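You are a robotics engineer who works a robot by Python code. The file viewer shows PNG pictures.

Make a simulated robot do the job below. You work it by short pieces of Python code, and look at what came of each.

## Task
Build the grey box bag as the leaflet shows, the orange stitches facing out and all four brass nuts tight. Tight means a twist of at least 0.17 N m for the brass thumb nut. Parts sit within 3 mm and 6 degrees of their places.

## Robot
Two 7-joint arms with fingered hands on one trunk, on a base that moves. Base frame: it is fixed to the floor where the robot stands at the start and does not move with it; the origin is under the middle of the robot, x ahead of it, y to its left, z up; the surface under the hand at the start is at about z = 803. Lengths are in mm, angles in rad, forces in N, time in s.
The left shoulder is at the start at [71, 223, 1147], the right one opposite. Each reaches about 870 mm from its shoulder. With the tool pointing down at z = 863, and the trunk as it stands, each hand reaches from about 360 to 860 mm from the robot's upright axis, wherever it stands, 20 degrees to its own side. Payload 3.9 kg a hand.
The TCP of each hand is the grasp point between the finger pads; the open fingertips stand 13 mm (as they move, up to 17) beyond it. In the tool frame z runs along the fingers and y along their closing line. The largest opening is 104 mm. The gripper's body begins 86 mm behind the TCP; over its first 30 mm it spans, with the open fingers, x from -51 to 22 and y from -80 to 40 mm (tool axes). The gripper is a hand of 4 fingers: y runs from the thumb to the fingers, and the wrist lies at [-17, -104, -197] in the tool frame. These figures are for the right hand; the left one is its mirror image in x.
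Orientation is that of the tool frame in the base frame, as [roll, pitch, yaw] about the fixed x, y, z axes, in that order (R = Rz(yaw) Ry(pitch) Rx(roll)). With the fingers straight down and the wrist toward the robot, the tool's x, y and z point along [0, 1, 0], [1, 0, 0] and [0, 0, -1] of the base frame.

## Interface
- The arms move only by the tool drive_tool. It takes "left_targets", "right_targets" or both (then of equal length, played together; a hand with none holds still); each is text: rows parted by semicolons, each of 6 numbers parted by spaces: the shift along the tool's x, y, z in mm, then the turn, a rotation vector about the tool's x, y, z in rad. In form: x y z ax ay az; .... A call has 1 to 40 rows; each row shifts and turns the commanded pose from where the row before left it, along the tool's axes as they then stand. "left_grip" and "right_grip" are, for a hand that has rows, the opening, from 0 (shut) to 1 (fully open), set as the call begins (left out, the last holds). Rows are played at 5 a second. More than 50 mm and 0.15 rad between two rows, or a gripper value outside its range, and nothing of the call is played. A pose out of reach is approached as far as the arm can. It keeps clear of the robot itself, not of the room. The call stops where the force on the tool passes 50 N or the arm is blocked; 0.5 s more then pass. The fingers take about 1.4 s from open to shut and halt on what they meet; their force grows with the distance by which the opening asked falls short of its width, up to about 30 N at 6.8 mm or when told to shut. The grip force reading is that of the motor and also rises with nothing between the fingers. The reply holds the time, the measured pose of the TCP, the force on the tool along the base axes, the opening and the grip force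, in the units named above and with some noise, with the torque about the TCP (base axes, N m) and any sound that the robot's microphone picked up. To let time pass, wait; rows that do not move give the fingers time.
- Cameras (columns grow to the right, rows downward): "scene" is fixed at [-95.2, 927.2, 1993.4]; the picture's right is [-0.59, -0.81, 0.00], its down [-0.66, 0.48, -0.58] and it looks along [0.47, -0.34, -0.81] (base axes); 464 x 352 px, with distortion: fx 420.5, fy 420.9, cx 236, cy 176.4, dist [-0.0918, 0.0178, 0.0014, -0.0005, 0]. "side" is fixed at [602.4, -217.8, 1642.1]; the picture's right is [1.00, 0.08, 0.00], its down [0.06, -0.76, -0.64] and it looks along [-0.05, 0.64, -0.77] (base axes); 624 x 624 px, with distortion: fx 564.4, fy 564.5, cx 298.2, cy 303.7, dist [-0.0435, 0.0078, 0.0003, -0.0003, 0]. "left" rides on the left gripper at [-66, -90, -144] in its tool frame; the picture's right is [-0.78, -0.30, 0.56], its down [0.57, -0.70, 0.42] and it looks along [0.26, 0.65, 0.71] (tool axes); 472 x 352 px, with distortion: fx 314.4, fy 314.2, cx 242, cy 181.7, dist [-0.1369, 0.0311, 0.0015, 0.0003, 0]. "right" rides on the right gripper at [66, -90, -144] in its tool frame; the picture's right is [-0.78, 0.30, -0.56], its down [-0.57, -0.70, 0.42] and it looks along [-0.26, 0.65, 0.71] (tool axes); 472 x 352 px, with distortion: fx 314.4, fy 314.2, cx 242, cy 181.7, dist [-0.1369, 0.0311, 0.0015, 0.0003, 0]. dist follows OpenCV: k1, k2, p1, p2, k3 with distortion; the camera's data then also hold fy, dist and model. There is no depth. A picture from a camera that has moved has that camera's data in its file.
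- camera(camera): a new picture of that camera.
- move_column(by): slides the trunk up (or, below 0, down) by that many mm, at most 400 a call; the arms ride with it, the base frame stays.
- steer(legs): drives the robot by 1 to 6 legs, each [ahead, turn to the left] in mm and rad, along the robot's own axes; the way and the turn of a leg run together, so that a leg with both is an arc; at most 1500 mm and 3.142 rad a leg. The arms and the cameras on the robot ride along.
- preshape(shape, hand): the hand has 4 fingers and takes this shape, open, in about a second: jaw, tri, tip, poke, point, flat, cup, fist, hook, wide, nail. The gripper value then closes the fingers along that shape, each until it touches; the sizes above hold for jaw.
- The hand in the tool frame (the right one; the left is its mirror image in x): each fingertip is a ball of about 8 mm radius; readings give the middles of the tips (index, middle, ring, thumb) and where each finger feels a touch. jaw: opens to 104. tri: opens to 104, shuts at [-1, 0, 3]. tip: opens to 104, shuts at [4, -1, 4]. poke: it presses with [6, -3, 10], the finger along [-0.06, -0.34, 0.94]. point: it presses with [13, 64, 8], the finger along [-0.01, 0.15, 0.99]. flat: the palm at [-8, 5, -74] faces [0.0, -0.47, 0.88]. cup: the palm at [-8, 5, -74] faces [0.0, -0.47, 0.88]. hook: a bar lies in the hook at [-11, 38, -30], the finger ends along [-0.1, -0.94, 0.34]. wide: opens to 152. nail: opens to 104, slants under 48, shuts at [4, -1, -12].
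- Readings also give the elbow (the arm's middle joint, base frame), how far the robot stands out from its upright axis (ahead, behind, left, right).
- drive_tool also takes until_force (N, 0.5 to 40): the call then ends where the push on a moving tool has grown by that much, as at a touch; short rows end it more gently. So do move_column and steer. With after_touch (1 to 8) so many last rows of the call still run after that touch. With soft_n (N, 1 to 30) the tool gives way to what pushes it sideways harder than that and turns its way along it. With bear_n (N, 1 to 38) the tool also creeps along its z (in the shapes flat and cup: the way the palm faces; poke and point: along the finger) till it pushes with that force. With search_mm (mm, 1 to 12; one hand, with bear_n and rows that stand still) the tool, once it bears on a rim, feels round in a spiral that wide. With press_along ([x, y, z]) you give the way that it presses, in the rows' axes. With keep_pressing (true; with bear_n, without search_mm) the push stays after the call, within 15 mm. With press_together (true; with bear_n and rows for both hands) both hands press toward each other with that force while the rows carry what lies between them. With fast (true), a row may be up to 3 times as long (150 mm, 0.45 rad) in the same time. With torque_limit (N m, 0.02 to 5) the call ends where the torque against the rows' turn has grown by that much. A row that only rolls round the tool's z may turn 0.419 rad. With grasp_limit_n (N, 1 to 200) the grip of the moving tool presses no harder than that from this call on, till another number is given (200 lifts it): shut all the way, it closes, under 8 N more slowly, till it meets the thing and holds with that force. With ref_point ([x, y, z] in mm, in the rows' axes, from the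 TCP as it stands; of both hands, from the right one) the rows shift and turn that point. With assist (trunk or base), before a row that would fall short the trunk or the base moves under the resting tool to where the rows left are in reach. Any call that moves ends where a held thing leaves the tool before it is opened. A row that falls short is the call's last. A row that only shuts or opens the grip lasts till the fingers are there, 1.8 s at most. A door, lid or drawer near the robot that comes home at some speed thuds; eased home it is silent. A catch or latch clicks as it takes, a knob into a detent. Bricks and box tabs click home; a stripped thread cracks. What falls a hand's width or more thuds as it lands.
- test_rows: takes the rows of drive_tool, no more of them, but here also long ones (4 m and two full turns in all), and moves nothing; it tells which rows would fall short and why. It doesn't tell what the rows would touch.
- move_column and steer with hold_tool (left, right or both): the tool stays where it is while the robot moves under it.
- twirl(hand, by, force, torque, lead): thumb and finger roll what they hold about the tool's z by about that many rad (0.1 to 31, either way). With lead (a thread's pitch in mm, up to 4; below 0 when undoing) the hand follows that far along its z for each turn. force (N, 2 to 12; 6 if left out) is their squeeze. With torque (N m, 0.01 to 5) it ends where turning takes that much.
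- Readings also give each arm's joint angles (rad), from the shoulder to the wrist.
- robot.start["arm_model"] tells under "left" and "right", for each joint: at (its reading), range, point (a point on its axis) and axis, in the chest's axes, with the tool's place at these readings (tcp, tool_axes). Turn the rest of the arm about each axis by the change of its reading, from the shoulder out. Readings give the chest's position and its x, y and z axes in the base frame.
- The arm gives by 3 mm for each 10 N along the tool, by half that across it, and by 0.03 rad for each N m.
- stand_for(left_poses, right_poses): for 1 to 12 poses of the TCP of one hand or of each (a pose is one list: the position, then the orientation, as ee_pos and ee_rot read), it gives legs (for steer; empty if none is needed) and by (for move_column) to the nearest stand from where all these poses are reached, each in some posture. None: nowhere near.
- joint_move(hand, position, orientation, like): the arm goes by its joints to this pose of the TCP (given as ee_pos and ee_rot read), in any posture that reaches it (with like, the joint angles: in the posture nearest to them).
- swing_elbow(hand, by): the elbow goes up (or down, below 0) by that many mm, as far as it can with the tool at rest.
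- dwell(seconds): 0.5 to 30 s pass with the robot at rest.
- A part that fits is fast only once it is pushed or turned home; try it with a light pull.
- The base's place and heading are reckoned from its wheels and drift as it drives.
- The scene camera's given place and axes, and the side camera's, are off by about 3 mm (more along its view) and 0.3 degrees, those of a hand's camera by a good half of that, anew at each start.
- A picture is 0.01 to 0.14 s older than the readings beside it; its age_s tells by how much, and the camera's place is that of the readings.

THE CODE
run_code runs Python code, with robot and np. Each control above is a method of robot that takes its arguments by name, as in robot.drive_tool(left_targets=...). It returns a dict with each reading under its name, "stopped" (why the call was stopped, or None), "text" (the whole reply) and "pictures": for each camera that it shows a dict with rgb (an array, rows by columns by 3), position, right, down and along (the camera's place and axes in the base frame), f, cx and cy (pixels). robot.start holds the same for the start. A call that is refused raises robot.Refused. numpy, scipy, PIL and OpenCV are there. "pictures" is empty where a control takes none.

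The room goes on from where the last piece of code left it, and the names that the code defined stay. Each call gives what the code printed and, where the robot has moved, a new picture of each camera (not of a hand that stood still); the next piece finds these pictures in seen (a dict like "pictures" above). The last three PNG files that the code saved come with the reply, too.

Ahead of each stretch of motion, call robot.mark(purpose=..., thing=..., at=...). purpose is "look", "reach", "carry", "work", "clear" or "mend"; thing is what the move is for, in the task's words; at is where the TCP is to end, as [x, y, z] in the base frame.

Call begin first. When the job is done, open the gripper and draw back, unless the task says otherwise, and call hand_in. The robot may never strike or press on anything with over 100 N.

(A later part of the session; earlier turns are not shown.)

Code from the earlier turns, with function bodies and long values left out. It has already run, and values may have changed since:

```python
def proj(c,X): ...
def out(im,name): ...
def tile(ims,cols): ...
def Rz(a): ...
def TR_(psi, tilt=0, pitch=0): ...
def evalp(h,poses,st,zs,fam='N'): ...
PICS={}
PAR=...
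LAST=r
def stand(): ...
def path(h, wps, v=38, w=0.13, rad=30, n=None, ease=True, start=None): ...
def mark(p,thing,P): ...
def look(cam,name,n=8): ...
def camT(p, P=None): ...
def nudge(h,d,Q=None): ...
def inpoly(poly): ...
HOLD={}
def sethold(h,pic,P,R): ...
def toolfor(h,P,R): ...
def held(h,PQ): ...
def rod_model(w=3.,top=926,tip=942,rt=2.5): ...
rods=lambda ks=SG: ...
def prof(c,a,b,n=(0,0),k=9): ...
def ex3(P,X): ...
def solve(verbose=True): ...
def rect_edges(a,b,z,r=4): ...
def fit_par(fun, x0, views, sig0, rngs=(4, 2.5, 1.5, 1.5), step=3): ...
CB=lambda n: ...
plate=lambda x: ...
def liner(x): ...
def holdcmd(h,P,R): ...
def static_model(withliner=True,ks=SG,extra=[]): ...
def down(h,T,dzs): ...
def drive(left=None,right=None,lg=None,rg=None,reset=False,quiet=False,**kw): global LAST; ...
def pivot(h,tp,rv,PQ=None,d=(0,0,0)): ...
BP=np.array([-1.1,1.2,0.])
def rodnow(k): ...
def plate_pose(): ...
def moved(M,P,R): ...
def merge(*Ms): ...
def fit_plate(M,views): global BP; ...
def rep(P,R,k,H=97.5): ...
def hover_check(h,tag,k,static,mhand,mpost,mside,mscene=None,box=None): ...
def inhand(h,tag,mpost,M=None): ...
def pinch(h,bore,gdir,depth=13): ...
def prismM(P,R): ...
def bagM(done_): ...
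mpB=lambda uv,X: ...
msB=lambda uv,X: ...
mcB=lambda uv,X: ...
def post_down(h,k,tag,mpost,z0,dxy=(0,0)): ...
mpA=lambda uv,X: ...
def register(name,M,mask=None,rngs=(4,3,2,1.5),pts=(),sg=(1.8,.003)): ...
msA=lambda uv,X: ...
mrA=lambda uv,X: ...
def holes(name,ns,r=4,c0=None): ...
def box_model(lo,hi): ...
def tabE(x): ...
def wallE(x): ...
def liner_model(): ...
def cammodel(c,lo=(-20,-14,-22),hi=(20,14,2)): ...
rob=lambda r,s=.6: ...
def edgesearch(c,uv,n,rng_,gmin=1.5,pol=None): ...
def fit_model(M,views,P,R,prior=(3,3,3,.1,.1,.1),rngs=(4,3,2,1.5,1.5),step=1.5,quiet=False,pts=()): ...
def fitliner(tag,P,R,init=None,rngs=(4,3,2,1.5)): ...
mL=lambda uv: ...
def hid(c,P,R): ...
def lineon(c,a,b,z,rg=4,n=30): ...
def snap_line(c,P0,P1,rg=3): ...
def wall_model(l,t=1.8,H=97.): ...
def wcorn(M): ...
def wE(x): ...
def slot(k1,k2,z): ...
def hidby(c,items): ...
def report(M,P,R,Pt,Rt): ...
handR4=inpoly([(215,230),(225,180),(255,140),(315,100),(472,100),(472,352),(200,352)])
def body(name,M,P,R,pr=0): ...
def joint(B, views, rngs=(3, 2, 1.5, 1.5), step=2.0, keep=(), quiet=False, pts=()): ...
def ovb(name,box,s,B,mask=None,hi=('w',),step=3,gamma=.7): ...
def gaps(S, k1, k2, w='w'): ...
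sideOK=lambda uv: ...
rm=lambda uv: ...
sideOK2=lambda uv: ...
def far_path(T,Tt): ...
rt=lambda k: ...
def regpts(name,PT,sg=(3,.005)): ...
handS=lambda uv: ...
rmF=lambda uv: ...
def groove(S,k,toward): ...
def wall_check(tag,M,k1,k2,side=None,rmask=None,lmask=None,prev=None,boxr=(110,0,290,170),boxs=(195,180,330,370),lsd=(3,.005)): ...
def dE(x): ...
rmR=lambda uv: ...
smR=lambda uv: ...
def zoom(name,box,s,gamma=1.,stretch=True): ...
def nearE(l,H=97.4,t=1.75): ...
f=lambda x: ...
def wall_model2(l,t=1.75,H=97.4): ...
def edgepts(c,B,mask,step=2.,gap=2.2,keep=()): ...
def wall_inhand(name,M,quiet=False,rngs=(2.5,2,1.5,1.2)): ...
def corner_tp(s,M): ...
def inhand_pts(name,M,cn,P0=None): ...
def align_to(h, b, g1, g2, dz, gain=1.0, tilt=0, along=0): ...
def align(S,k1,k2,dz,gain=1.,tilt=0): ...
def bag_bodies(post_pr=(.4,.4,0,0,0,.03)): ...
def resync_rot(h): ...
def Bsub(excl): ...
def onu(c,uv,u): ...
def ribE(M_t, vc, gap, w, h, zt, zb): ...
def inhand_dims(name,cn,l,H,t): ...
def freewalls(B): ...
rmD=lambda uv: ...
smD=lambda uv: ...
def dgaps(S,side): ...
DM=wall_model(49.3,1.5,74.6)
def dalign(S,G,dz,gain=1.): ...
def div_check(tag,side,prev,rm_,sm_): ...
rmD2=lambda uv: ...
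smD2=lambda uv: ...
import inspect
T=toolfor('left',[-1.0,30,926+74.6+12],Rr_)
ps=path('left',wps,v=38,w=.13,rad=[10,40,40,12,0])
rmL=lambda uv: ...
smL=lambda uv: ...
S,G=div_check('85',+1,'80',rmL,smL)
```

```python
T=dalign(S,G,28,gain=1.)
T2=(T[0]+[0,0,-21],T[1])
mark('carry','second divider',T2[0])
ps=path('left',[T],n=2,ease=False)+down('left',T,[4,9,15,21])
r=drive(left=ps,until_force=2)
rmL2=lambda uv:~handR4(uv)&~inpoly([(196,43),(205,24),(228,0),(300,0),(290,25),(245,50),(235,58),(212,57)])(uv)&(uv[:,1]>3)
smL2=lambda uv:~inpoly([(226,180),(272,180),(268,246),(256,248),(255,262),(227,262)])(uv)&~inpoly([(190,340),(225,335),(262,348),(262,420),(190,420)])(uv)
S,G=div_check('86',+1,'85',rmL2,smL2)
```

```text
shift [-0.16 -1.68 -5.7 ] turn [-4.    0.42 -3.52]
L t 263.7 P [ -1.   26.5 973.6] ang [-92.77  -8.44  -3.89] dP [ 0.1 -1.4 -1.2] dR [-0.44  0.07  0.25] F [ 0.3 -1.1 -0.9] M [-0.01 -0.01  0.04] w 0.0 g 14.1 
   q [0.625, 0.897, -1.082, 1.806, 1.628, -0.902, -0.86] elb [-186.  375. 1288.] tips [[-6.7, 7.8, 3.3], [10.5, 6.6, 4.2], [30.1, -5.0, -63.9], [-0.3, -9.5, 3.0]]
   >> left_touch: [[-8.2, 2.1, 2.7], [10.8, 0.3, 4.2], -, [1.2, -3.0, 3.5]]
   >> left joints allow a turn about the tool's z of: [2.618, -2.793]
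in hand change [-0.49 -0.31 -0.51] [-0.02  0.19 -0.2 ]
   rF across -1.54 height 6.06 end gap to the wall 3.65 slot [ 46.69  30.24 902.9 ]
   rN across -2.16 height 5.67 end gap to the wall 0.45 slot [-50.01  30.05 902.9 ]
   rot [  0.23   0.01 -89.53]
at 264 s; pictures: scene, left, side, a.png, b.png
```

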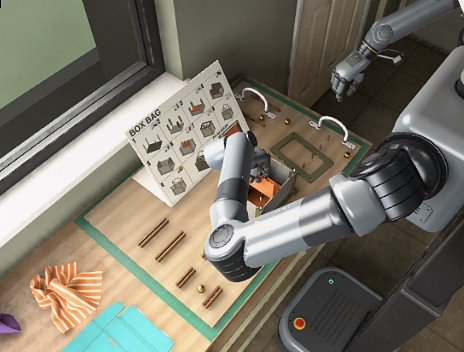

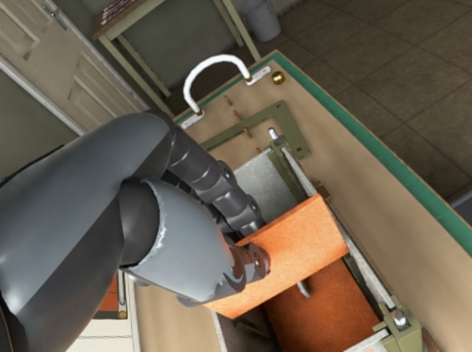

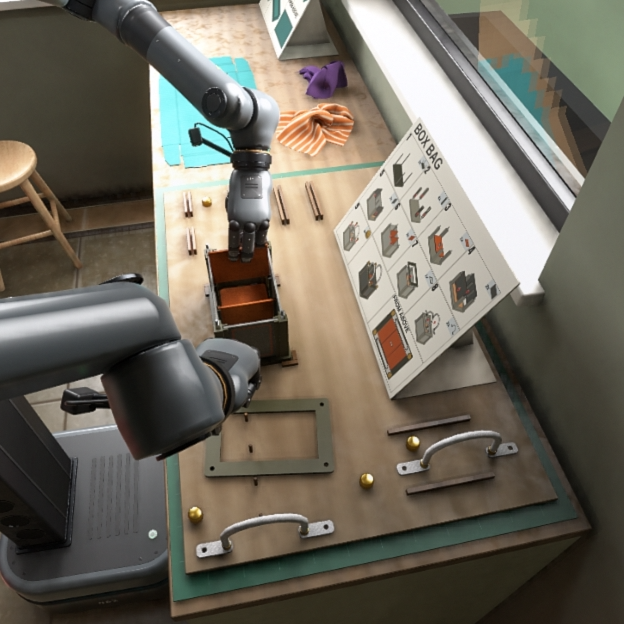

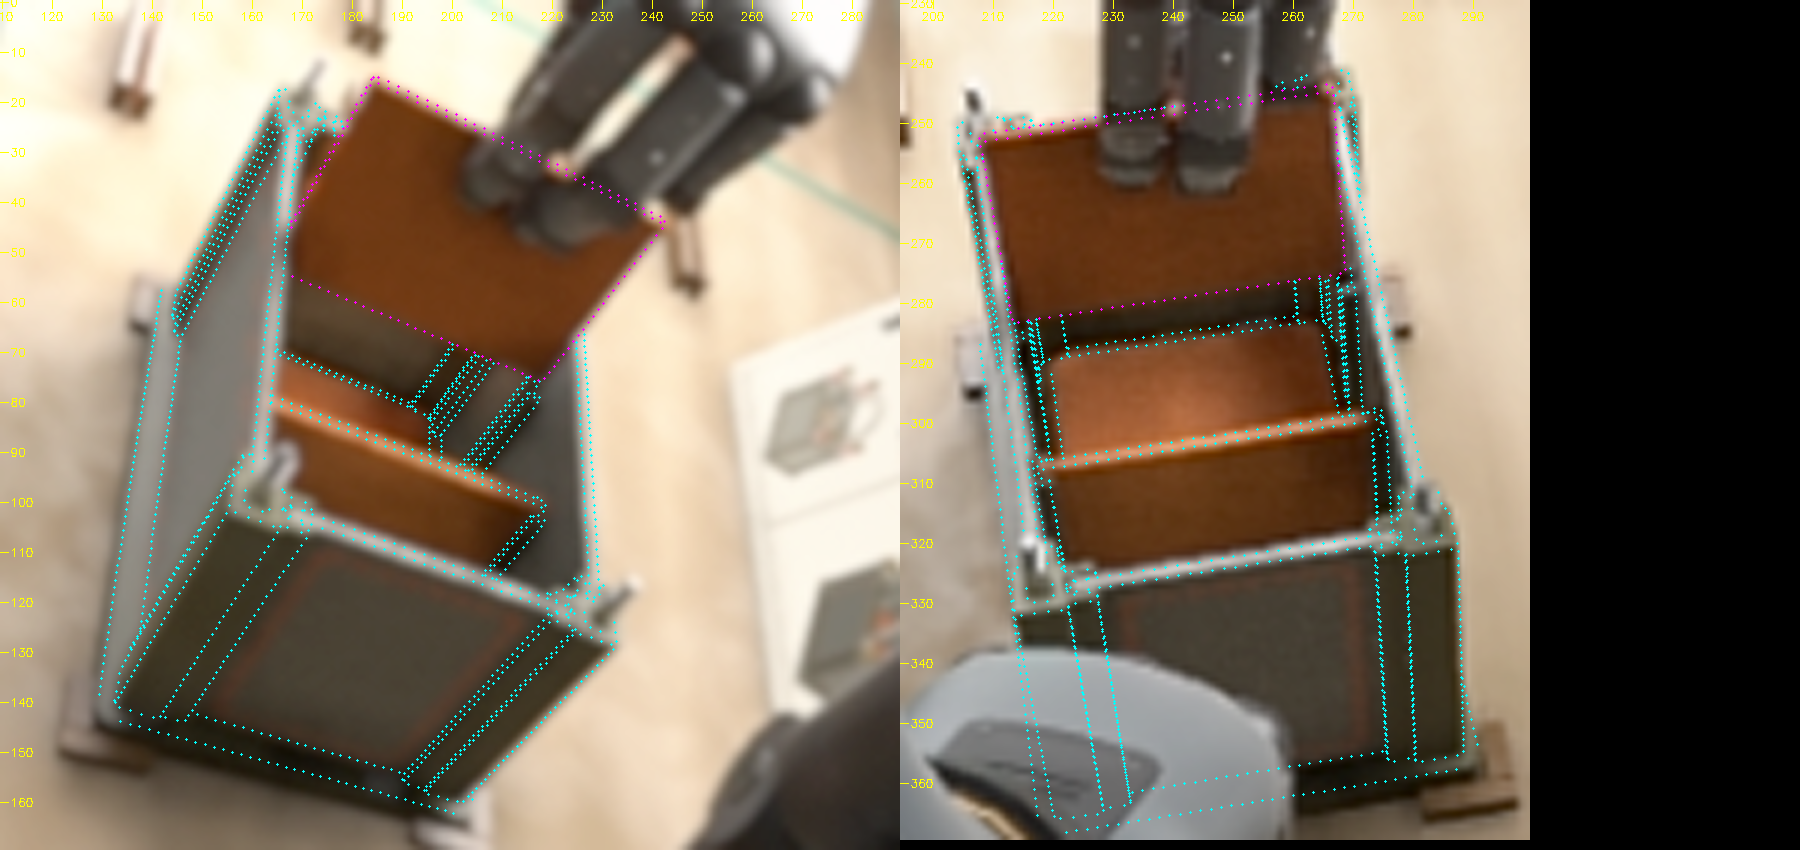

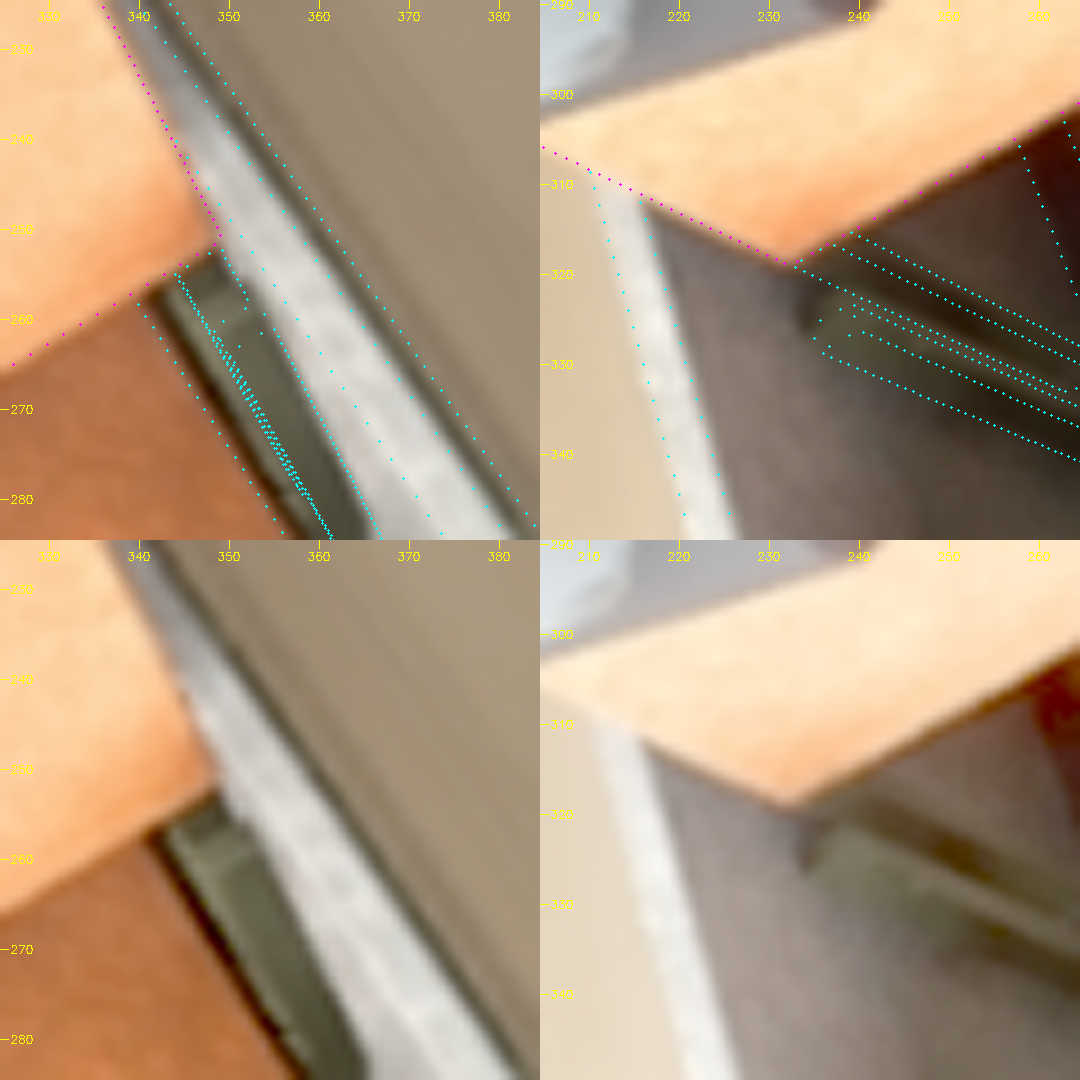

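```python
T=nudge('left',[1.2,1.5,-1.0])
T=pivot('left',HOLD['left'][0],[0,0,-0.3],T)
mark('work','second divider',T[0]+[0,0,-80])
r=drive(left=[T]+down('left',T,[2,4,6,9,13,18]),until_force=2)
for cam in('left','side','right'):look(cam,cam+'87',6)
out(tile([zoom('left87',(325,225,385,285),9,.6),zoom('left87',(205,290,265,350),9,.45),zoom('side87',(195,240,295,340),5,.6)],3),'b.png')
```

```text
L t 265.4 P [ -0.8  29.7 968.1] ang [-93.17  -8.44  -3.89] dP [-0.9  0.3  0. ] dR [-0.44  0.07  0.15] F [0.5 0.3 0.6] M [0.01 0.03 0.  ] w 0.0 g 13.9 
   q [0.623, 0.885, -1.082, 1.784, 1.634, -0.908, -0.885] elb [-187.  370. 1282.] tips [[-6.7, 7.8, 3.3], [10.5, 6.6, 4.2], [30.1, -5.0, -63.9], [-0.3, -9.5, 3.0]]
   >> left_touch: [[-8.1, 2.5, 3.0], [11.5, 0.8, 4.5], -, [1.2, -2.8, 2.6]]
   >> left joints allow a turn about the tool's z of: [2.618, -2.793]
   >> stopped in row 6 (left hand): the force on the tool changed by as much as was asked; the commanded pose now lies on the row's line, as far along as the tool got
at 265 s; pictures: scene, left, side, b.png
```

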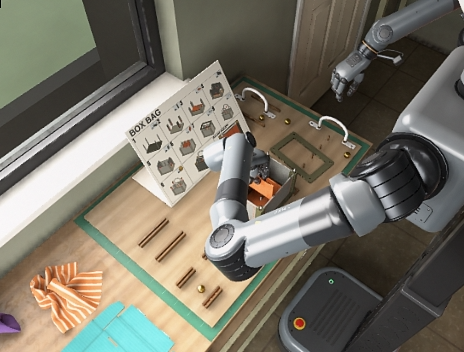

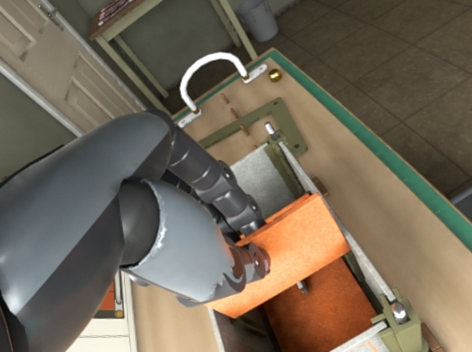

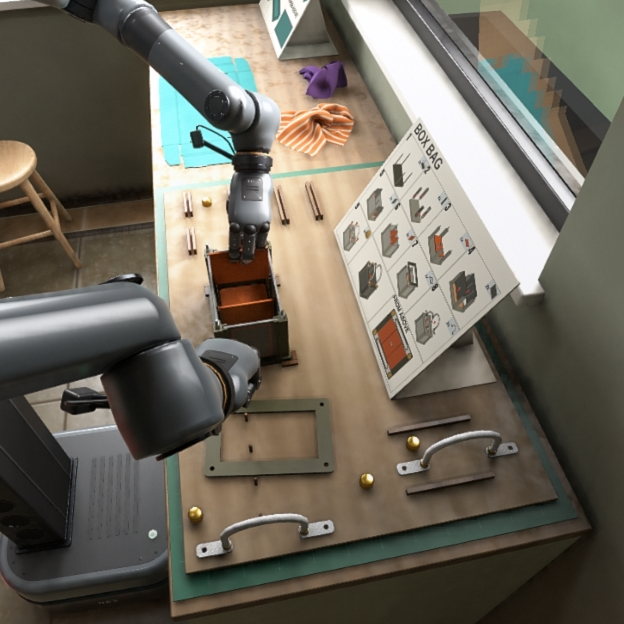

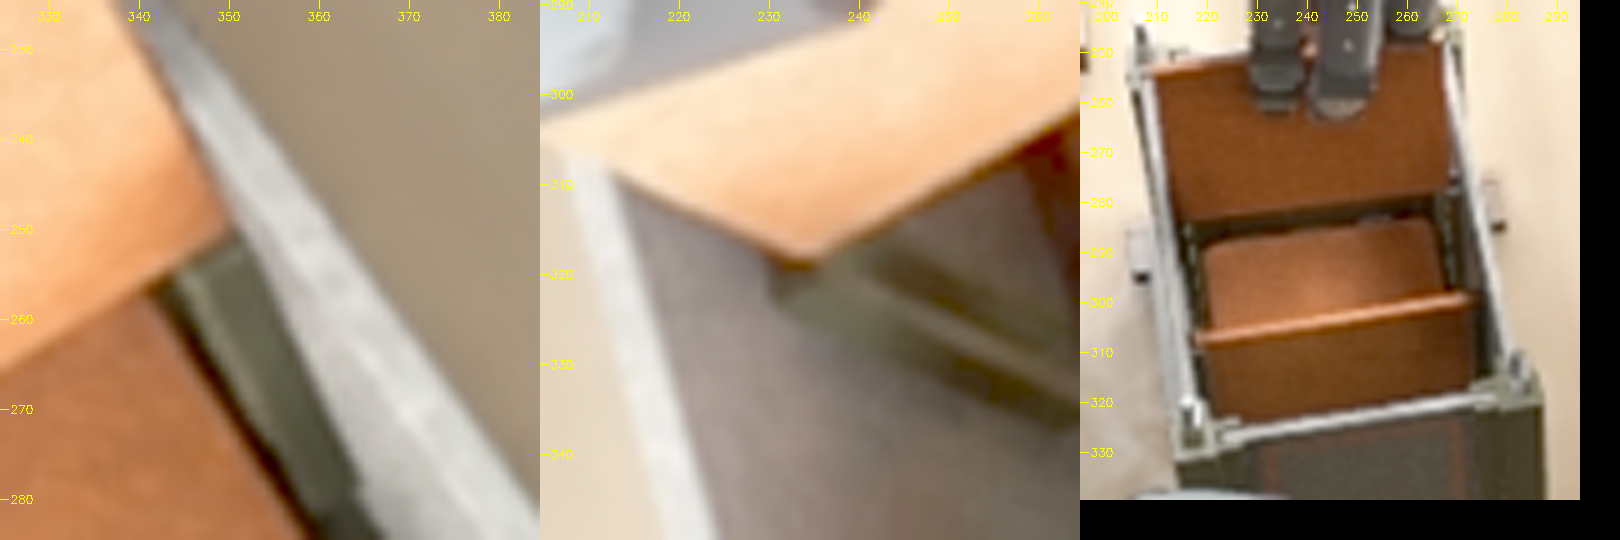

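```python
S,G=div_check('88',+1,'86',rmL2,smL2)
```

```text
in hand change [0.49 0.44 0.31] [ 0.14 -1.23 -0.03]
   rF across -0.61 height 0.53 end gap to the wall 4.60 slot [ 46.58  29.14 902.9 ]
   rN across -0.80 height 2.40 end gap to the wall -0.92 slot [-50.34  29.5  902.9 ]
   rot [ -1.09   0.18 -90.1 ]
at 265 s; pictures: a.png, b.png
```

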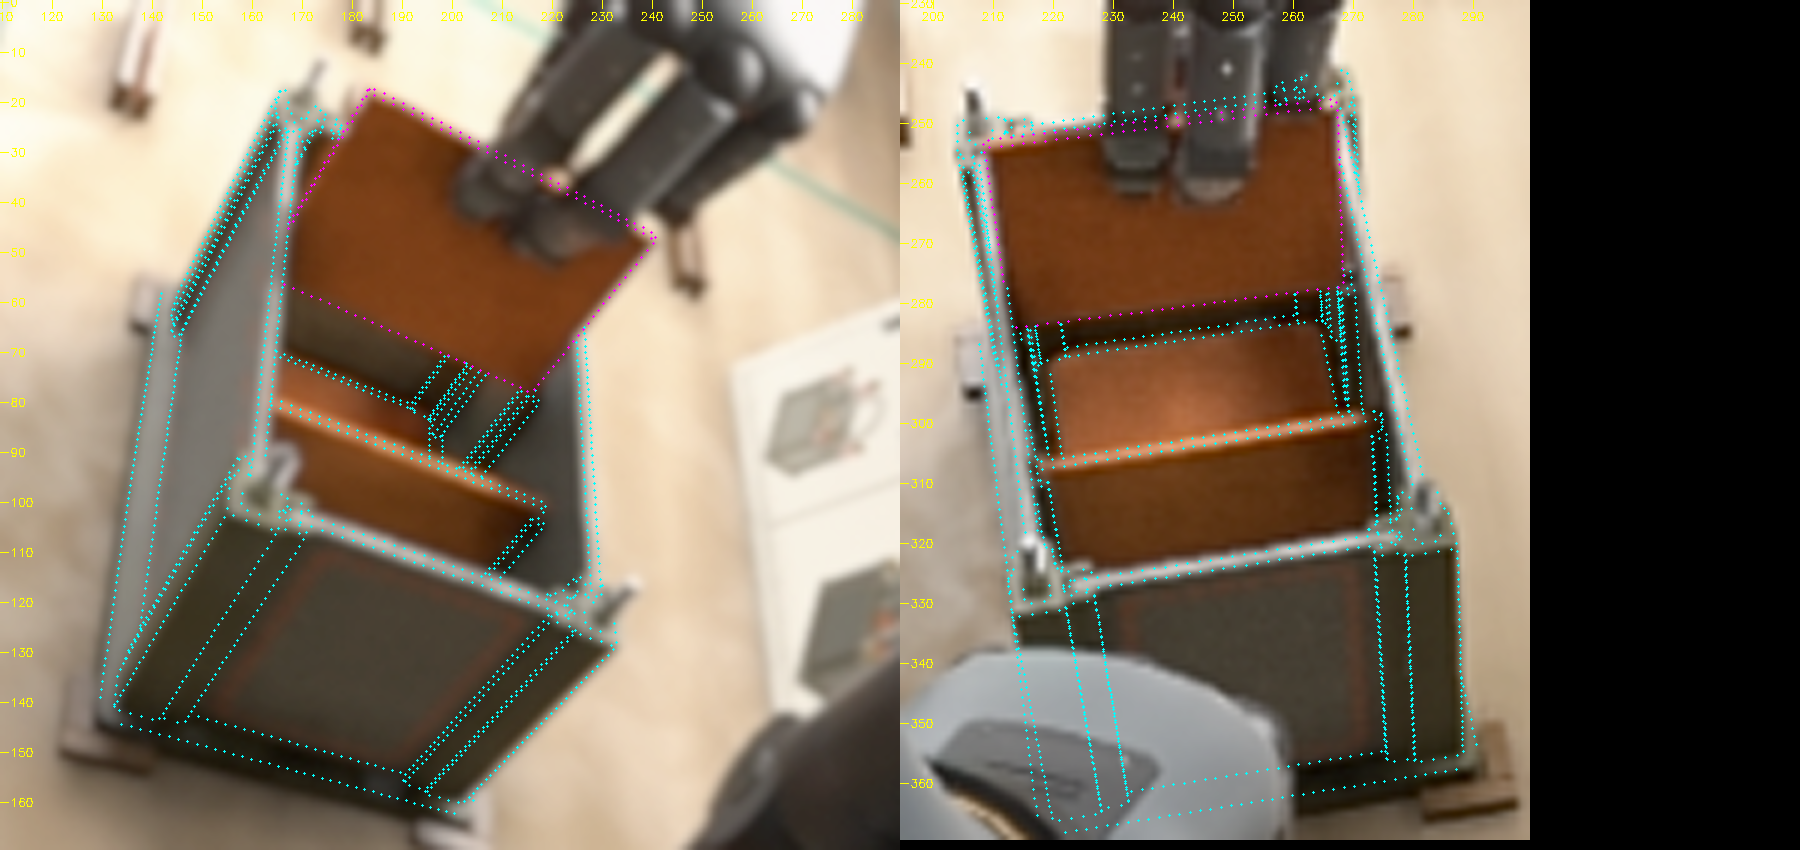

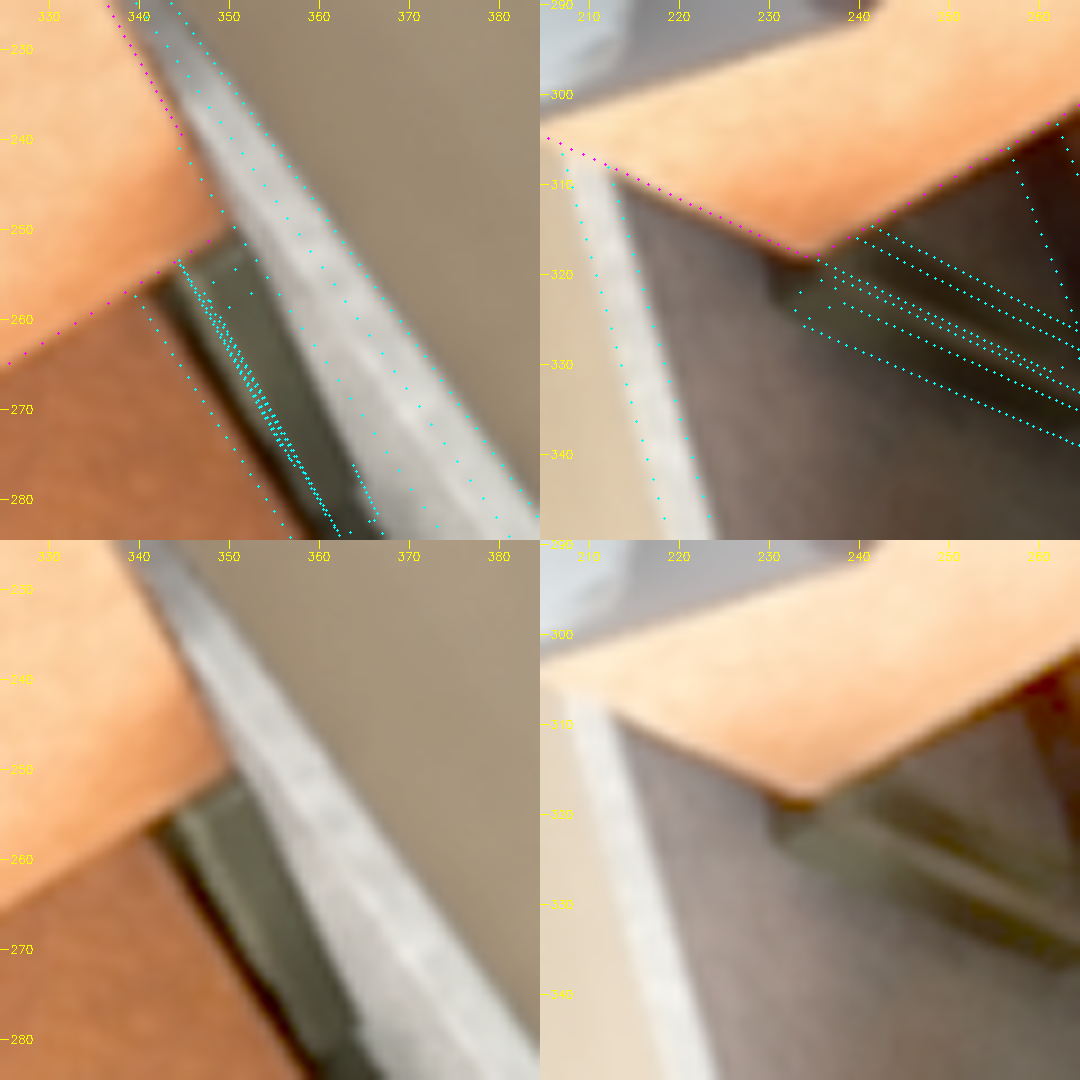

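```python
for cam in('left','side','right'):look(cam,cam+'89',16)
ims=[]
for n in ('85','86','89'):
    ims+= [zoom('left'+n,(330,240,370,280),11,.55),zoom('left'+n,(222,300,262,340),11,.4),zoom('side'+n,(205,268,230,293),17.6,.5) if False else zoom('side'+n,(205,268,231,294),17,.5),zoom('side'+n,(254,262,280,288),17,.5)]
out(tile(ims,4),'a.png')
out(tile([zoom('right'+n,(195,60,235,100),11,.45) for n in('85','86','89')],3),'b.png')
```

```text
at 265 s; pictures: a.png, b.png
```

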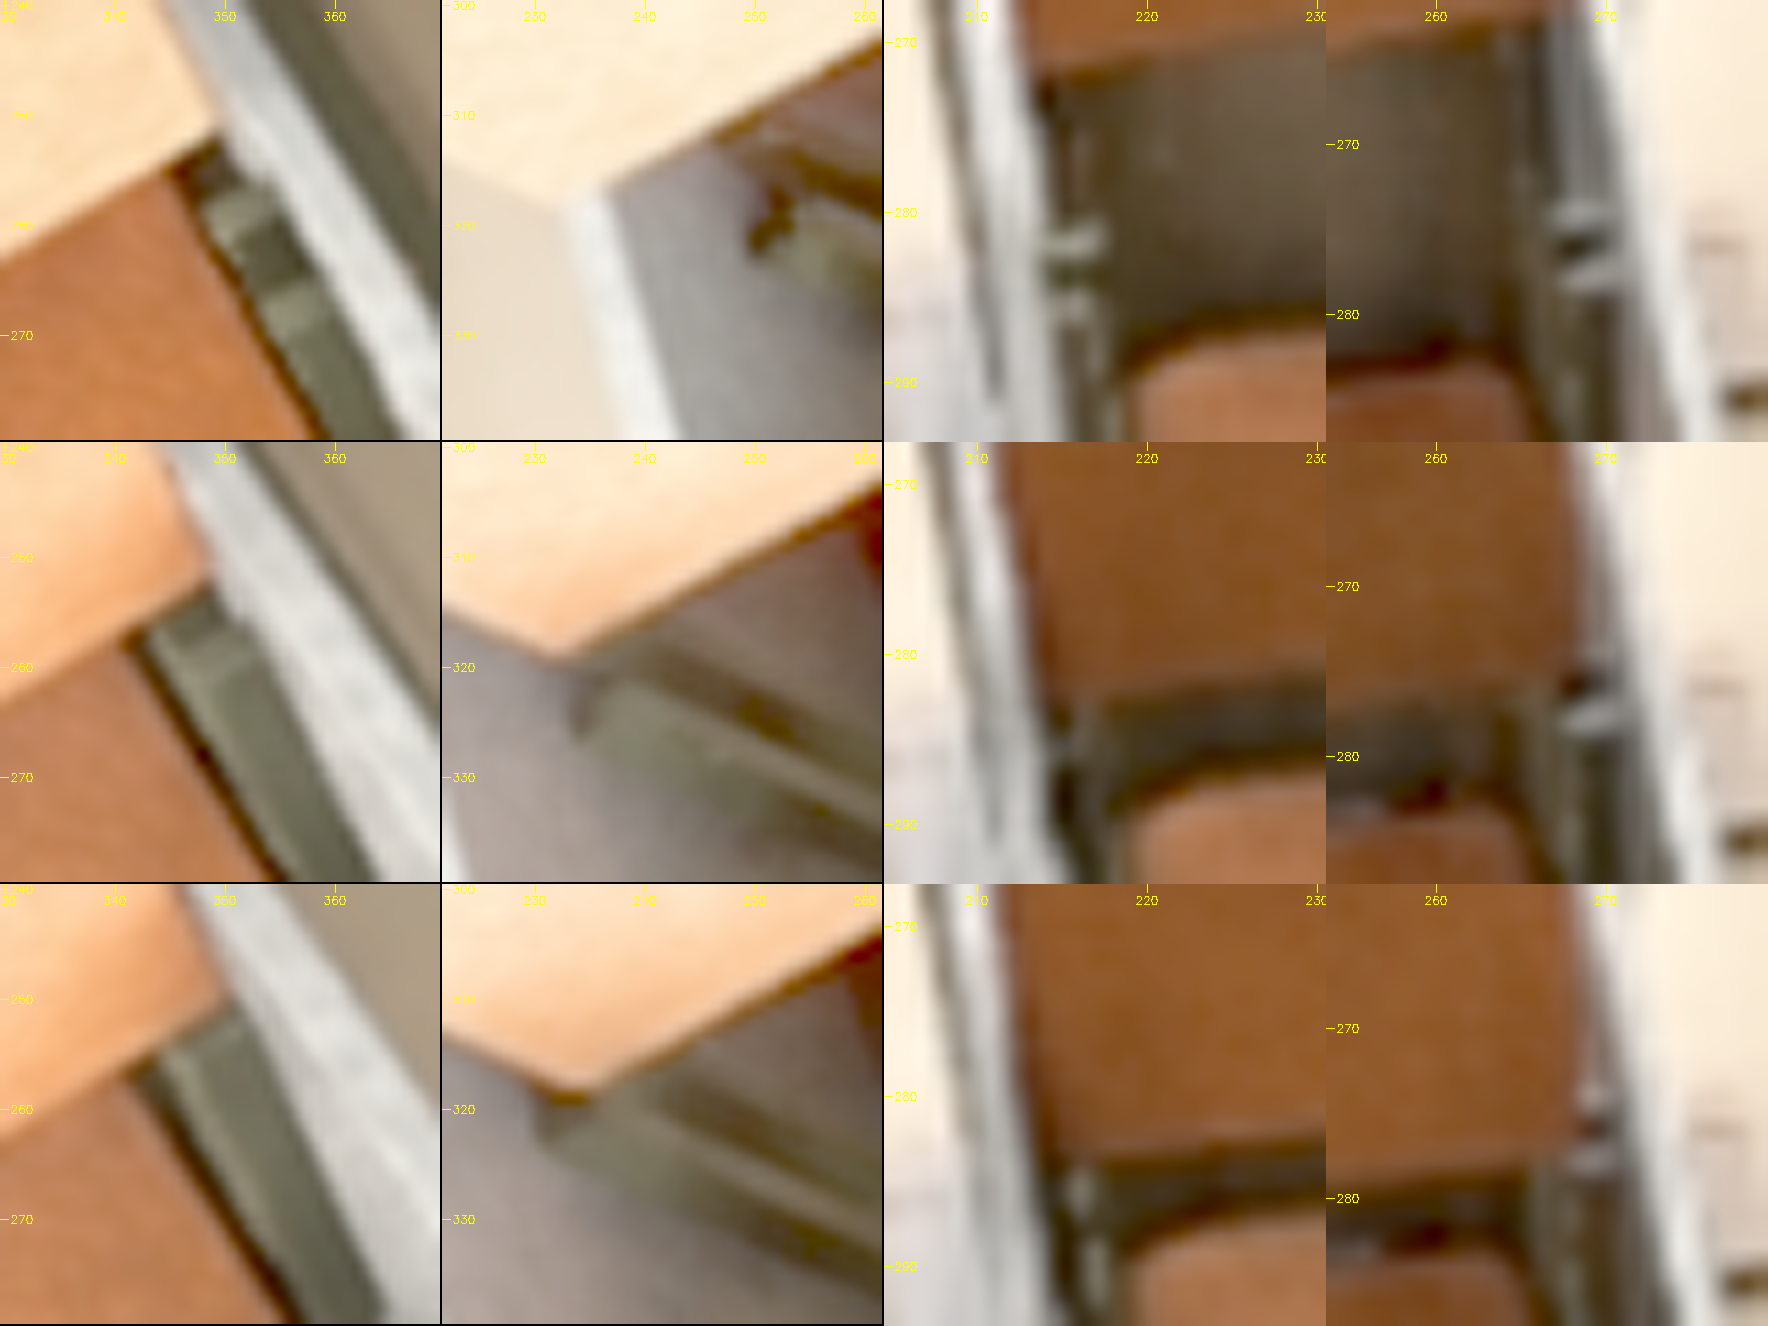

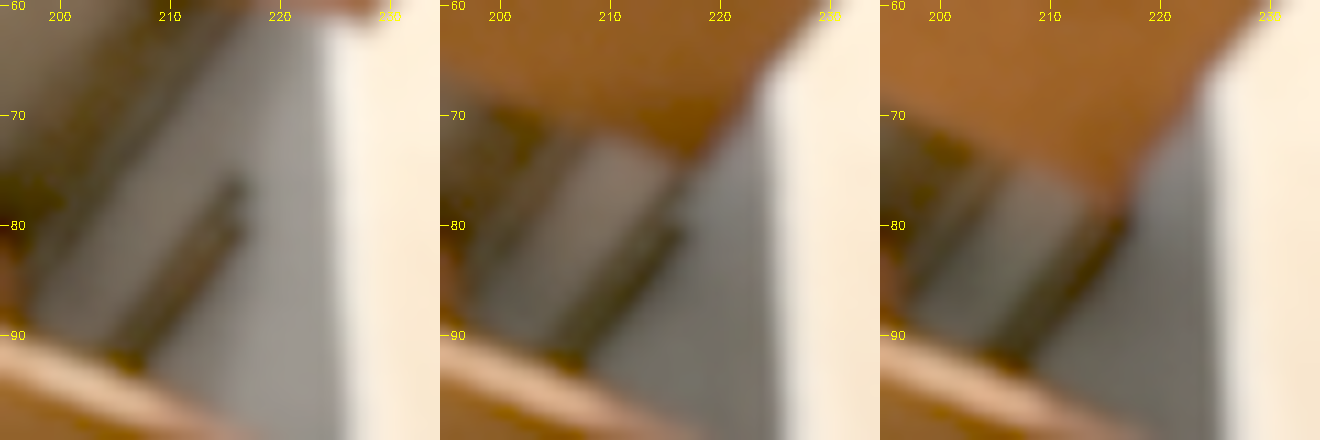

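```python
T0=nudge('left',[0,0,2.0])
T=pivot('left',HOLD['left'][0],[0,0,0.7],T0,[1.6,-1.4,0])
mark('work','second divider',T[0]+[0,0,-75])
r=drive(left=[T0,T]+down('left',T,[1.5,3,5,7,10,14]),until_force=2)
for cam in('left','side','right'):look(cam,cam+'90',8)
n='90';out(tile([zoom('left'+n,(325,230,375,280),9,.55),zoom('left'+n,(212,295,262,345),9,.4),zoom('side'+n,(205,268,231,294),17,.5),zoom('side'+n,(254,262,280,288),17,.5)],4),'a.png')
```

```text
L t 267.5 P [  0.   28.7 955.1] ang [-92.87  -8.39  -4.  ] dP [-1.7  0.7 -1. ] dR [-0.55  0.02 -0.25] F [0.8 0.1 0.1] M [0.   0.   0.02] w 0.0 g 14.3 
   q [0.611, 0.86, -1.089, 1.745, 1.627, -0.895, -0.904] elb [-187.  366. 1273.] tips [[-6.7, 7.8, 3.3], [10.5, 6.6, 4.2], [30.2, -3.6, -63.2], [-0.3, -9.5, 3.0]]
   >> left_touch: [[-7.7, 2.2, 3.4], [10.1, 0.8, 3.8], -, [1.4, -2.8, 3.3]]
   >> left joints allow a turn about the tool's z of: [2.618, -2.967]
at 267 s; pictures: scene, left, side, a.png
```

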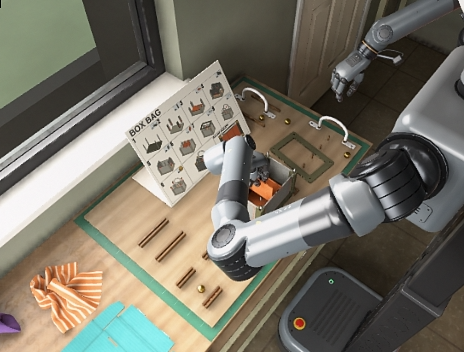

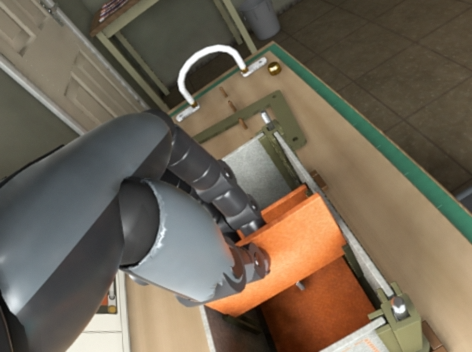

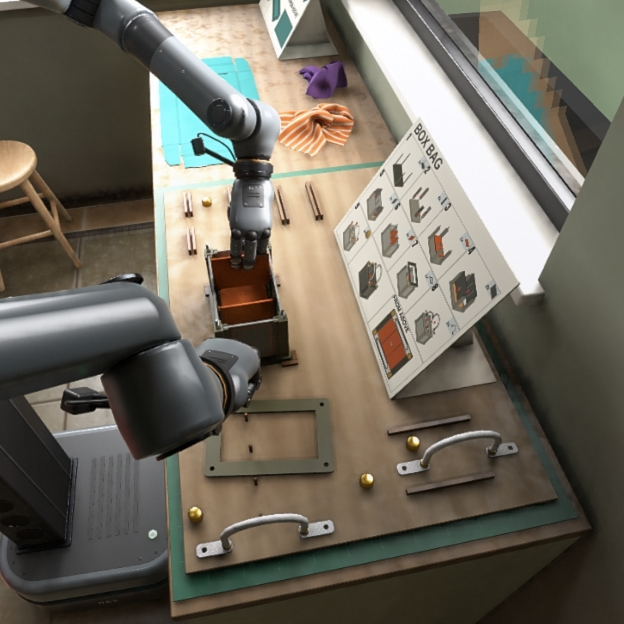

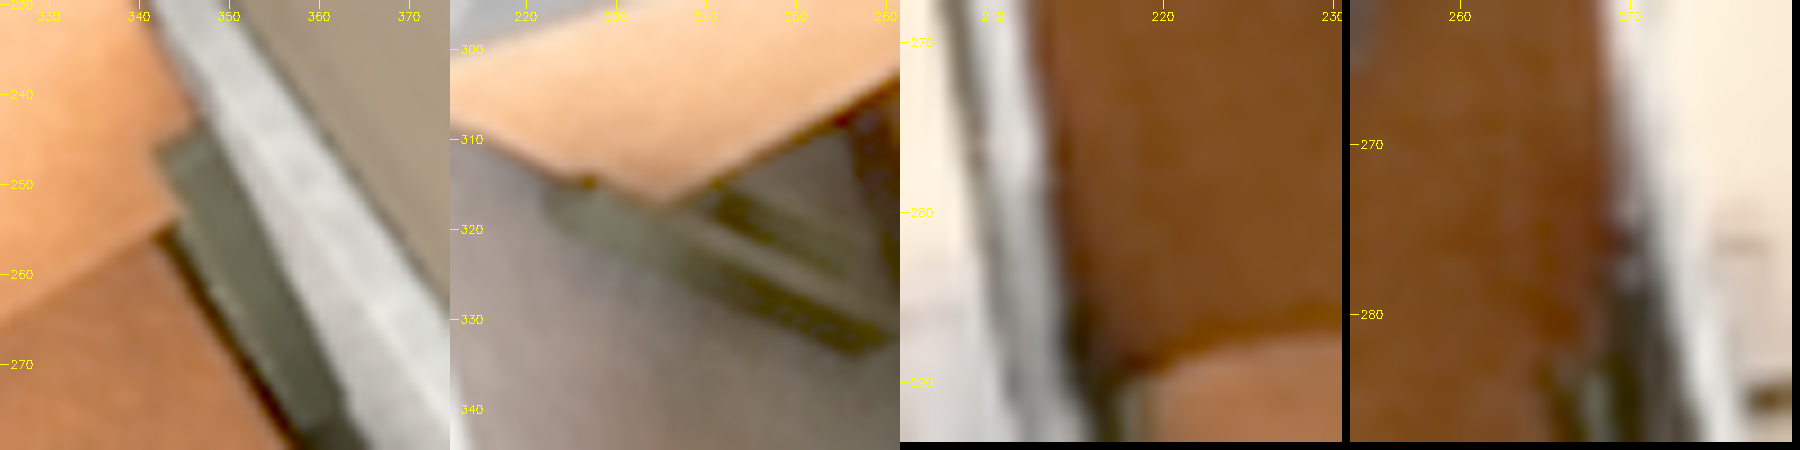

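```python
T=pivot('left',HOLD['left'][0],[0,-1.1,0],None,[0.3,0,-6])
r=drive(left=[T]+down('left',T,[10,22,34,44,50,54,57,60]),until_force=3.5)
for cam in('left','side','right'):look(cam,cam+'91',8)
n='91';out(tile([zoom('left'+n,(170,120,420,352),3,.6),zoom('side'+n,(195,230,300,370),5,.5),zoom('right'+n,(110,0,290,170),4,.6)],3),'a.png')
```

```text
L t 270.9 P [ -0.2  27.4 896. ] ang [-92.82  -7.35  -3.61] dP [-2.4 -0.6  0. ] dR [-0.21  0.06 -0.14] F [0.6 0.4 2. ] M [ 0.02 -0.01 -0.02] w 0.0 g 14.0 
   q [0.572, 0.745, -1.119, 1.566, 1.604, -0.852, -1.028] elb [-187.  344. 1250.] tips [[-6.9, 6.9, 2.5], [10.5, 6.6, 4.2], [30.2, -3.6, -63.2], [-0.5, -7.5, 3.1]]
   >> left_touch: [[-8.3, 2.3, 2.6], [11.0, 1.1, 3.5], -, [0.8, -2.8, 3.1]]
   >> left joints allow a turn about the tool's z of: [2.443, -2.793]
   >> stopped in row 9 (left hand): the force on the tool changed by as much as was asked; the commanded pose now lies on the row's line, as far along as the tool got
at 271 s; pictures: scene, left, side
```

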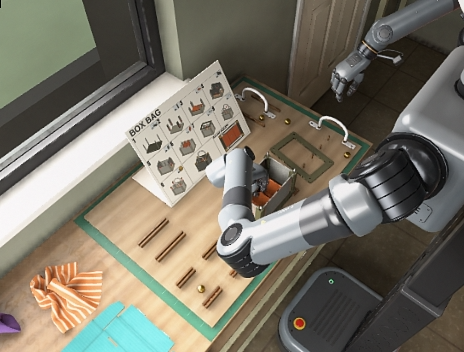

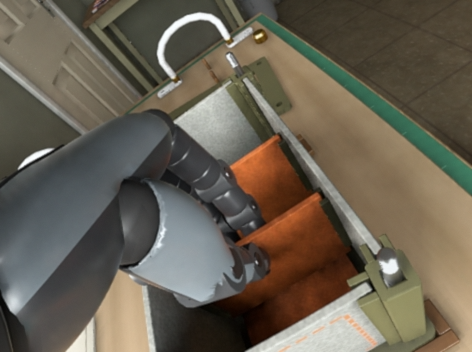

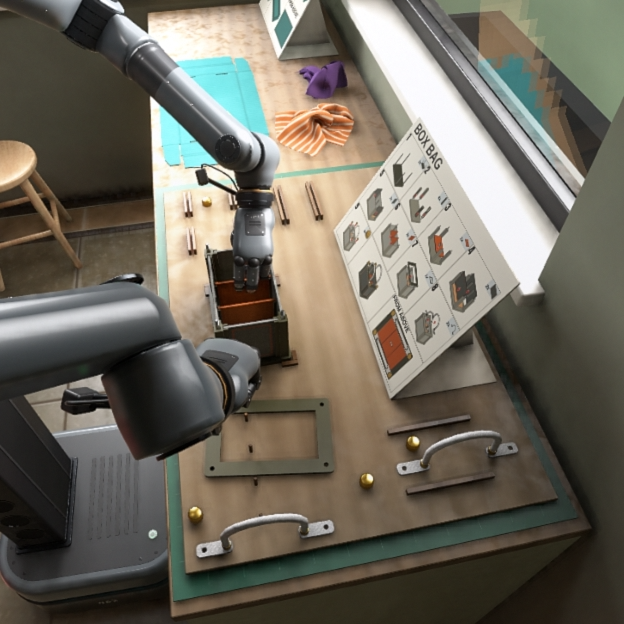

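```python
cT=camT(PICS['left91'])
def camat(cT,P,Q):
    c=dict(cT);c['position']=P+Q@cT['position']
    for k in('right','down','along'):c[k]=Q@cT[k]
    return c
keys=[k for k in ('nl','fl','nr','fr')]
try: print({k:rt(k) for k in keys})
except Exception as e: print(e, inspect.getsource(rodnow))
print(stand())
print([k for k in LAST.keys()])
```

```text
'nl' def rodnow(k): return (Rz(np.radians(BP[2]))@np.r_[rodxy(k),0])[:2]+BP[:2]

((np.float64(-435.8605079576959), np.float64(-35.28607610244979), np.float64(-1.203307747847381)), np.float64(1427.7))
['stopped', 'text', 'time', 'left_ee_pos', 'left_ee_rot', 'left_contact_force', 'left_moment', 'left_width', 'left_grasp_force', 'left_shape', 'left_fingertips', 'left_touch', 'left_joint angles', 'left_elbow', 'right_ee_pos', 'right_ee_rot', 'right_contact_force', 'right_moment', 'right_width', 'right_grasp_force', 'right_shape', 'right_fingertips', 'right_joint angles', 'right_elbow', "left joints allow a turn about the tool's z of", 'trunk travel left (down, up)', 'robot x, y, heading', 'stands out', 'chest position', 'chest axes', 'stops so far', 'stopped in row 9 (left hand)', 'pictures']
at 271 s; pictures: none, as the robot has not moved
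```

```python
RT={k:np.r_[(Rz(np.radians(BP[2]))@[su*52.77,sv*87.76,0])[:2]+BP[:2],944.7] for k,(su,sv) in dict(nl=(-1,1),fl=(1,1),nr=(-1,-1),fr=(1,-1)).items()}
print(RT)
X=np.array([RT[k] for k in('nl','fl','nr','fr')])
res=[]
for psi in range(-180,1,15):
  for pit in(-20,-10,0):
    Q=TR_(psi,0,pit)
    for u in range(-60,121,30):
      for v in range(160,281,20):
        for z in range(930,1051,30):
            c=camat(cT,np.array([u,v,z],float),Q);uv=proj(c,X);d=(X-c['position']);dep=d@c['along']
            free=((uv[:,0]>300)|((uv[:,1]<85)))&(uv[:,0]<450)&(uv[:,0]>20)&(uv[:,1]>20)&(uv[:,1]<335)&(dep>50)&(dep/np.linalg.norm(d,axis=1)>.7)
            if free[0] and free[1]:
                dist=np.linalg.norm(d,axis=1);el=np.degrees(np.arcsin(-d[:,2]/dist))
                res.append((dist[:2].max()/np.sin(np.radians(el[:2].min()))**.5,psi,pit,u,v,z,free.sum(),el.round(),dist.round(),uv.round().ravel()))
res.sort(key=lambda x:x[0])
for x in res[:14]:print(x)
print()
for x in [x for x in res if x[6]==4][:8]:print(x)
zs=[1250,1300,1350,1400,1427,1480]
m,q,_=evalp('right',[((-5,-287,828),(81,0)),((-5,-287,990),(81,0)),((-53,0,960),(0,0)),((-53,0,938),(0,0)),((-26,-392,880),(90,0)),((-53,0,1030),(0,0)),((53,0,1030),(0,0)),((286,-328,880),(90,0)),((286,-328,880),(90,-15)),((286,-328,880),(90,-25)),((223,-292,830),(30,0)),((135,-338,830),(20,0)),((-122,-342,830),(0,0)),((52,-87,950),(0,0)),((-54,-87,950),(0,0))],stand()[0],zs);print(m.round(2))
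m,q,_=evalp('left',[((-48,356,830),(0,0)),((-48,356,830),(-60,0)),((52,89,950),(0,0)),((-54,89,950),(0,0)),((-122,-342,830),(-45,0)),((135,-338,830),(-45,0)),((-122,-342,830),(-80,0)),((135,-338,830),(-80,0))],stand()[0],zs);print(m.round(2))
```

```text
{'nl': array([-54.38,  88.8 , 944.7 ]), 'fl': array([ 51.16,  89.2 , 944.7 ]), 'nr': array([-53.71, -86.72, 944.7 ]), 'fr': array([ 51.83, -86.31, 944.7 ])}
(np.float64(232.85375222101442), 0, 0, 0, 160, 930, np.int64(2), array([75., 43., 35., 30.]), array([135., 192., 226., 264.]), array([ 416.,  253.,  301.,  102., 2832., -760.,  579., -109.]))
(np.float64(246.12714128195253), 0, 0, 0, 160, 960, np.int64(2), array([77., 49., 41., 35.]), array([164., 213., 244., 280.]), array([ 424.,  269.,  320.,  130., 1335., -121.,  559.,  -45.]))
(np.float64(252.7567923971816), 0, -20, 30, 160, 930, np.int64(2), array([61., 30., 26., 21.]), array([103., 180., 209., 255.]), array([   446.,    287.,    327.,    137.,  56165., -20623.,    644.,    -93.]))
(np.float64(263.803318288445), -15, 0, 0, 180, 930, np.int64(2), array([61., 39., 29., 25.]), array([148., 208., 266., 304.]), array([ 443.,  161.,  291.,   81.,  899., -268.,  463., -104.]))
(np.float64(263.9452020031712), 0, 0, 0, 160, 990, np.int64(2), array([79., 53., 46., 40.]), array([193., 237., 265., 298.]), array([430., 280., 336., 152., 943.,  40., 548.,  -1.]))
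(np.float64(265.57823448657894), 0, -10, 0, 160, 930, np.int64(2), array([62., 34., 30., 25.]), array([127., 199., 221., 269.]), array([  407.,   239.,   306.,   110.,  3454., -1126.,   567.,   -86.]))
(np.float64(269.14445444111107), 0, -10, 0, 160, 960, np.int64(2), array([67., 41., 37., 30.]), array([154., 218., 238., 283.]), array([ 424.,  268.,  328.,  140., 1684., -246.,  561.,  -30.]))
(np.float64(272.68406543305576), -15, 0, 0, 180, 960, np.int64(2), array([66., 44., 35., 30.]), array([175., 228., 282., 318.]), array([ 447.,  190.,  310.,  108.,  734., -100.,  465.,  -61.]))
(np.float64(276.0059181263182), 0, 0, -30, 160, 930, np.int64(2), array([63., 37., 34., 28.]), array([146., 215., 232., 281.]), array([ 374.,  195.,  282.,   78., 1158., -265.,  519., -106.]))
(np.float64(278.7283691659009), 0, 0, -30, 180, 930, np.int64(2), array([62., 37., 32., 26.]), array([148., 216., 248., 294.]), array([ 414.,  169.,  306.,   59., 1807., -612.,  560., -140.]))
(np.float64(280.2771940705212), 0, -10, 0, 160, 990, np.int64(2), array([71., 46., 42., 35.]), array([182., 238., 257., 299.]), array([ 437.,  289.,  345.,  165., 1154.,   -4.,  558.,   14.]))
(np.float64(281.5441742525415), -15, 0, 0, 160, 990, np.int64(2), array([73., 50., 42., 36.]), array([199., 247., 285., 321.]), array([426., 238., 308., 150., 631.,  10., 452.,  -9.]))
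(np.float64(283.2051793646933), 0, 0, -30, 160, 960, np.int64(2), array([68., 43., 40., 33.]), array([173., 234., 250., 296.]), array([388., 218., 301., 105., 841., -51., 512., -54.]))
(np.float64(284.69963771674185), 0, 0, 0, 160, 1020, np.int64(2), array([81., 57., 50., 44.]), array([223., 261., 287., 318.]), array([434., 289., 348., 171., 796., 105., 541.,  34.]))

(np.float64(322.1444557368905), -90, 0, 90, 160, 1020, np.int64(4), array([51., 54., 32., 33.]), array([284., 274., 409., 403.]), array([411., 101., 305., 177., 313.,  23., 243.,  79.]))
(np.float64(323.8497948080906), -75, 0, 60, 160, 1050, np.int64(4), array([60., 57., 38., 38.]), array([288., 297., 404., 410.]), array([426., 156., 310., 202., 359.,  38., 280.,  81.]))
(np.float64(334.04171128778825), -75, -20, 60, 160, 1020, np.int64(4), array([44., 42., 27., 26.]), array([258., 272., 402., 411.]), array([447., 168., 320., 223., 387.,  75., 309., 120.]))
(np.float64(334.2937194129577), -75, -10, 60, 160, 1050, np.int64(4), array([55., 52., 34., 34.]), array([285., 296., 412., 419.]), array([441., 175., 323., 222., 378.,  67., 301., 109.]))
(np.float64(339.38627285993607), -75, -10, 60, 180, 1020, np.int64(4), array([48., 45., 29., 29.]), array([274., 286., 413., 421.]), array([424., 135., 305., 188., 364.,  39., 287.,  84.]))
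(np.float64(340.27610900062956), -75, 0, 60, 180, 1050, np.int64(4), array([57., 54., 37., 36.]), array([299., 307., 420., 426.]), array([416., 138., 306., 184., 354.,  29., 277.,  72.]))
(np.float64(342.75286468678513), -60, -10, 30, 160, 1050, np.int64(4), array([59., 50., 37., 34.]), array([271., 301., 390., 412.]), array([435., 206., 312., 223., 413.,  66., 325.,  97.]))
(np.float64(344.82840097045374), -60, -20, 30, 160, 1020, np.int64(4), array([49., 41., 29., 27.]), array([241., 278., 378., 403.]), array([439., 199., 308., 225., 421.,  70., 333., 107.]))
[[ 0.53  0.66  0.8   0.98  1.1   1.03]
 [ 0.31  0.35  0.42  0.51  0.57  0.71]
 [ 0.17  0.35  0.48  0.6   0.64  0.64]
 [ 0.27  0.41  0.53  0.64  0.65  0.63]
 [ 0.63  0.72  0.83  0.85  0.86  0.86]
 [ 0.04  0.05  0.29  0.43  0.49  0.62]
 [ 0.33  0.4   0.4   0.48  0.54  0.68]
 [-1.   -1.   -1.   -1.   -1.   -1.  ]
 [-1.   -1.   -1.   -1.   -1.   -1.  ]
 [ 0.76  0.32 -1.   -1.   -1.   -1.  ]
 [ 1.13  1.13  1.    0.67 -1.   -1.  ]
 [ 0.75  0.88  1.04  1.17  1.1   0.81]
 [ 0.17  0.33  0.5   0.68  0.68  0.7 ]
 [ 0.3   0.42  0.54  0.68  0.76  0.79]
 [ 0.16  0.23  0.33  0.46  0.54  0.72]]
[[ 0.39  0.52  0.67  0.77  0.8   0.87]
 [ 0.56  0.67  0.81  0.98  1.02  1.11]
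 [ 0.18  0.29  0.41  0.55  0.64  0.82]
 [-1.    0.07  0.18  0.33  0.41  0.6 ]
 [ 0.27  0.23  0.17  0.08 -1.   -1.  ]
 [-1.   -1.   -1.   -1.   -1.   -1.  ]
 [ 0.37  0.32  0.25  0.15  0.06 -1.  ]
 [-1.   -1.   -1.   -1.   -1.   -1.  ]]
at 271 s; pictures: none, as the robot has not moved
```

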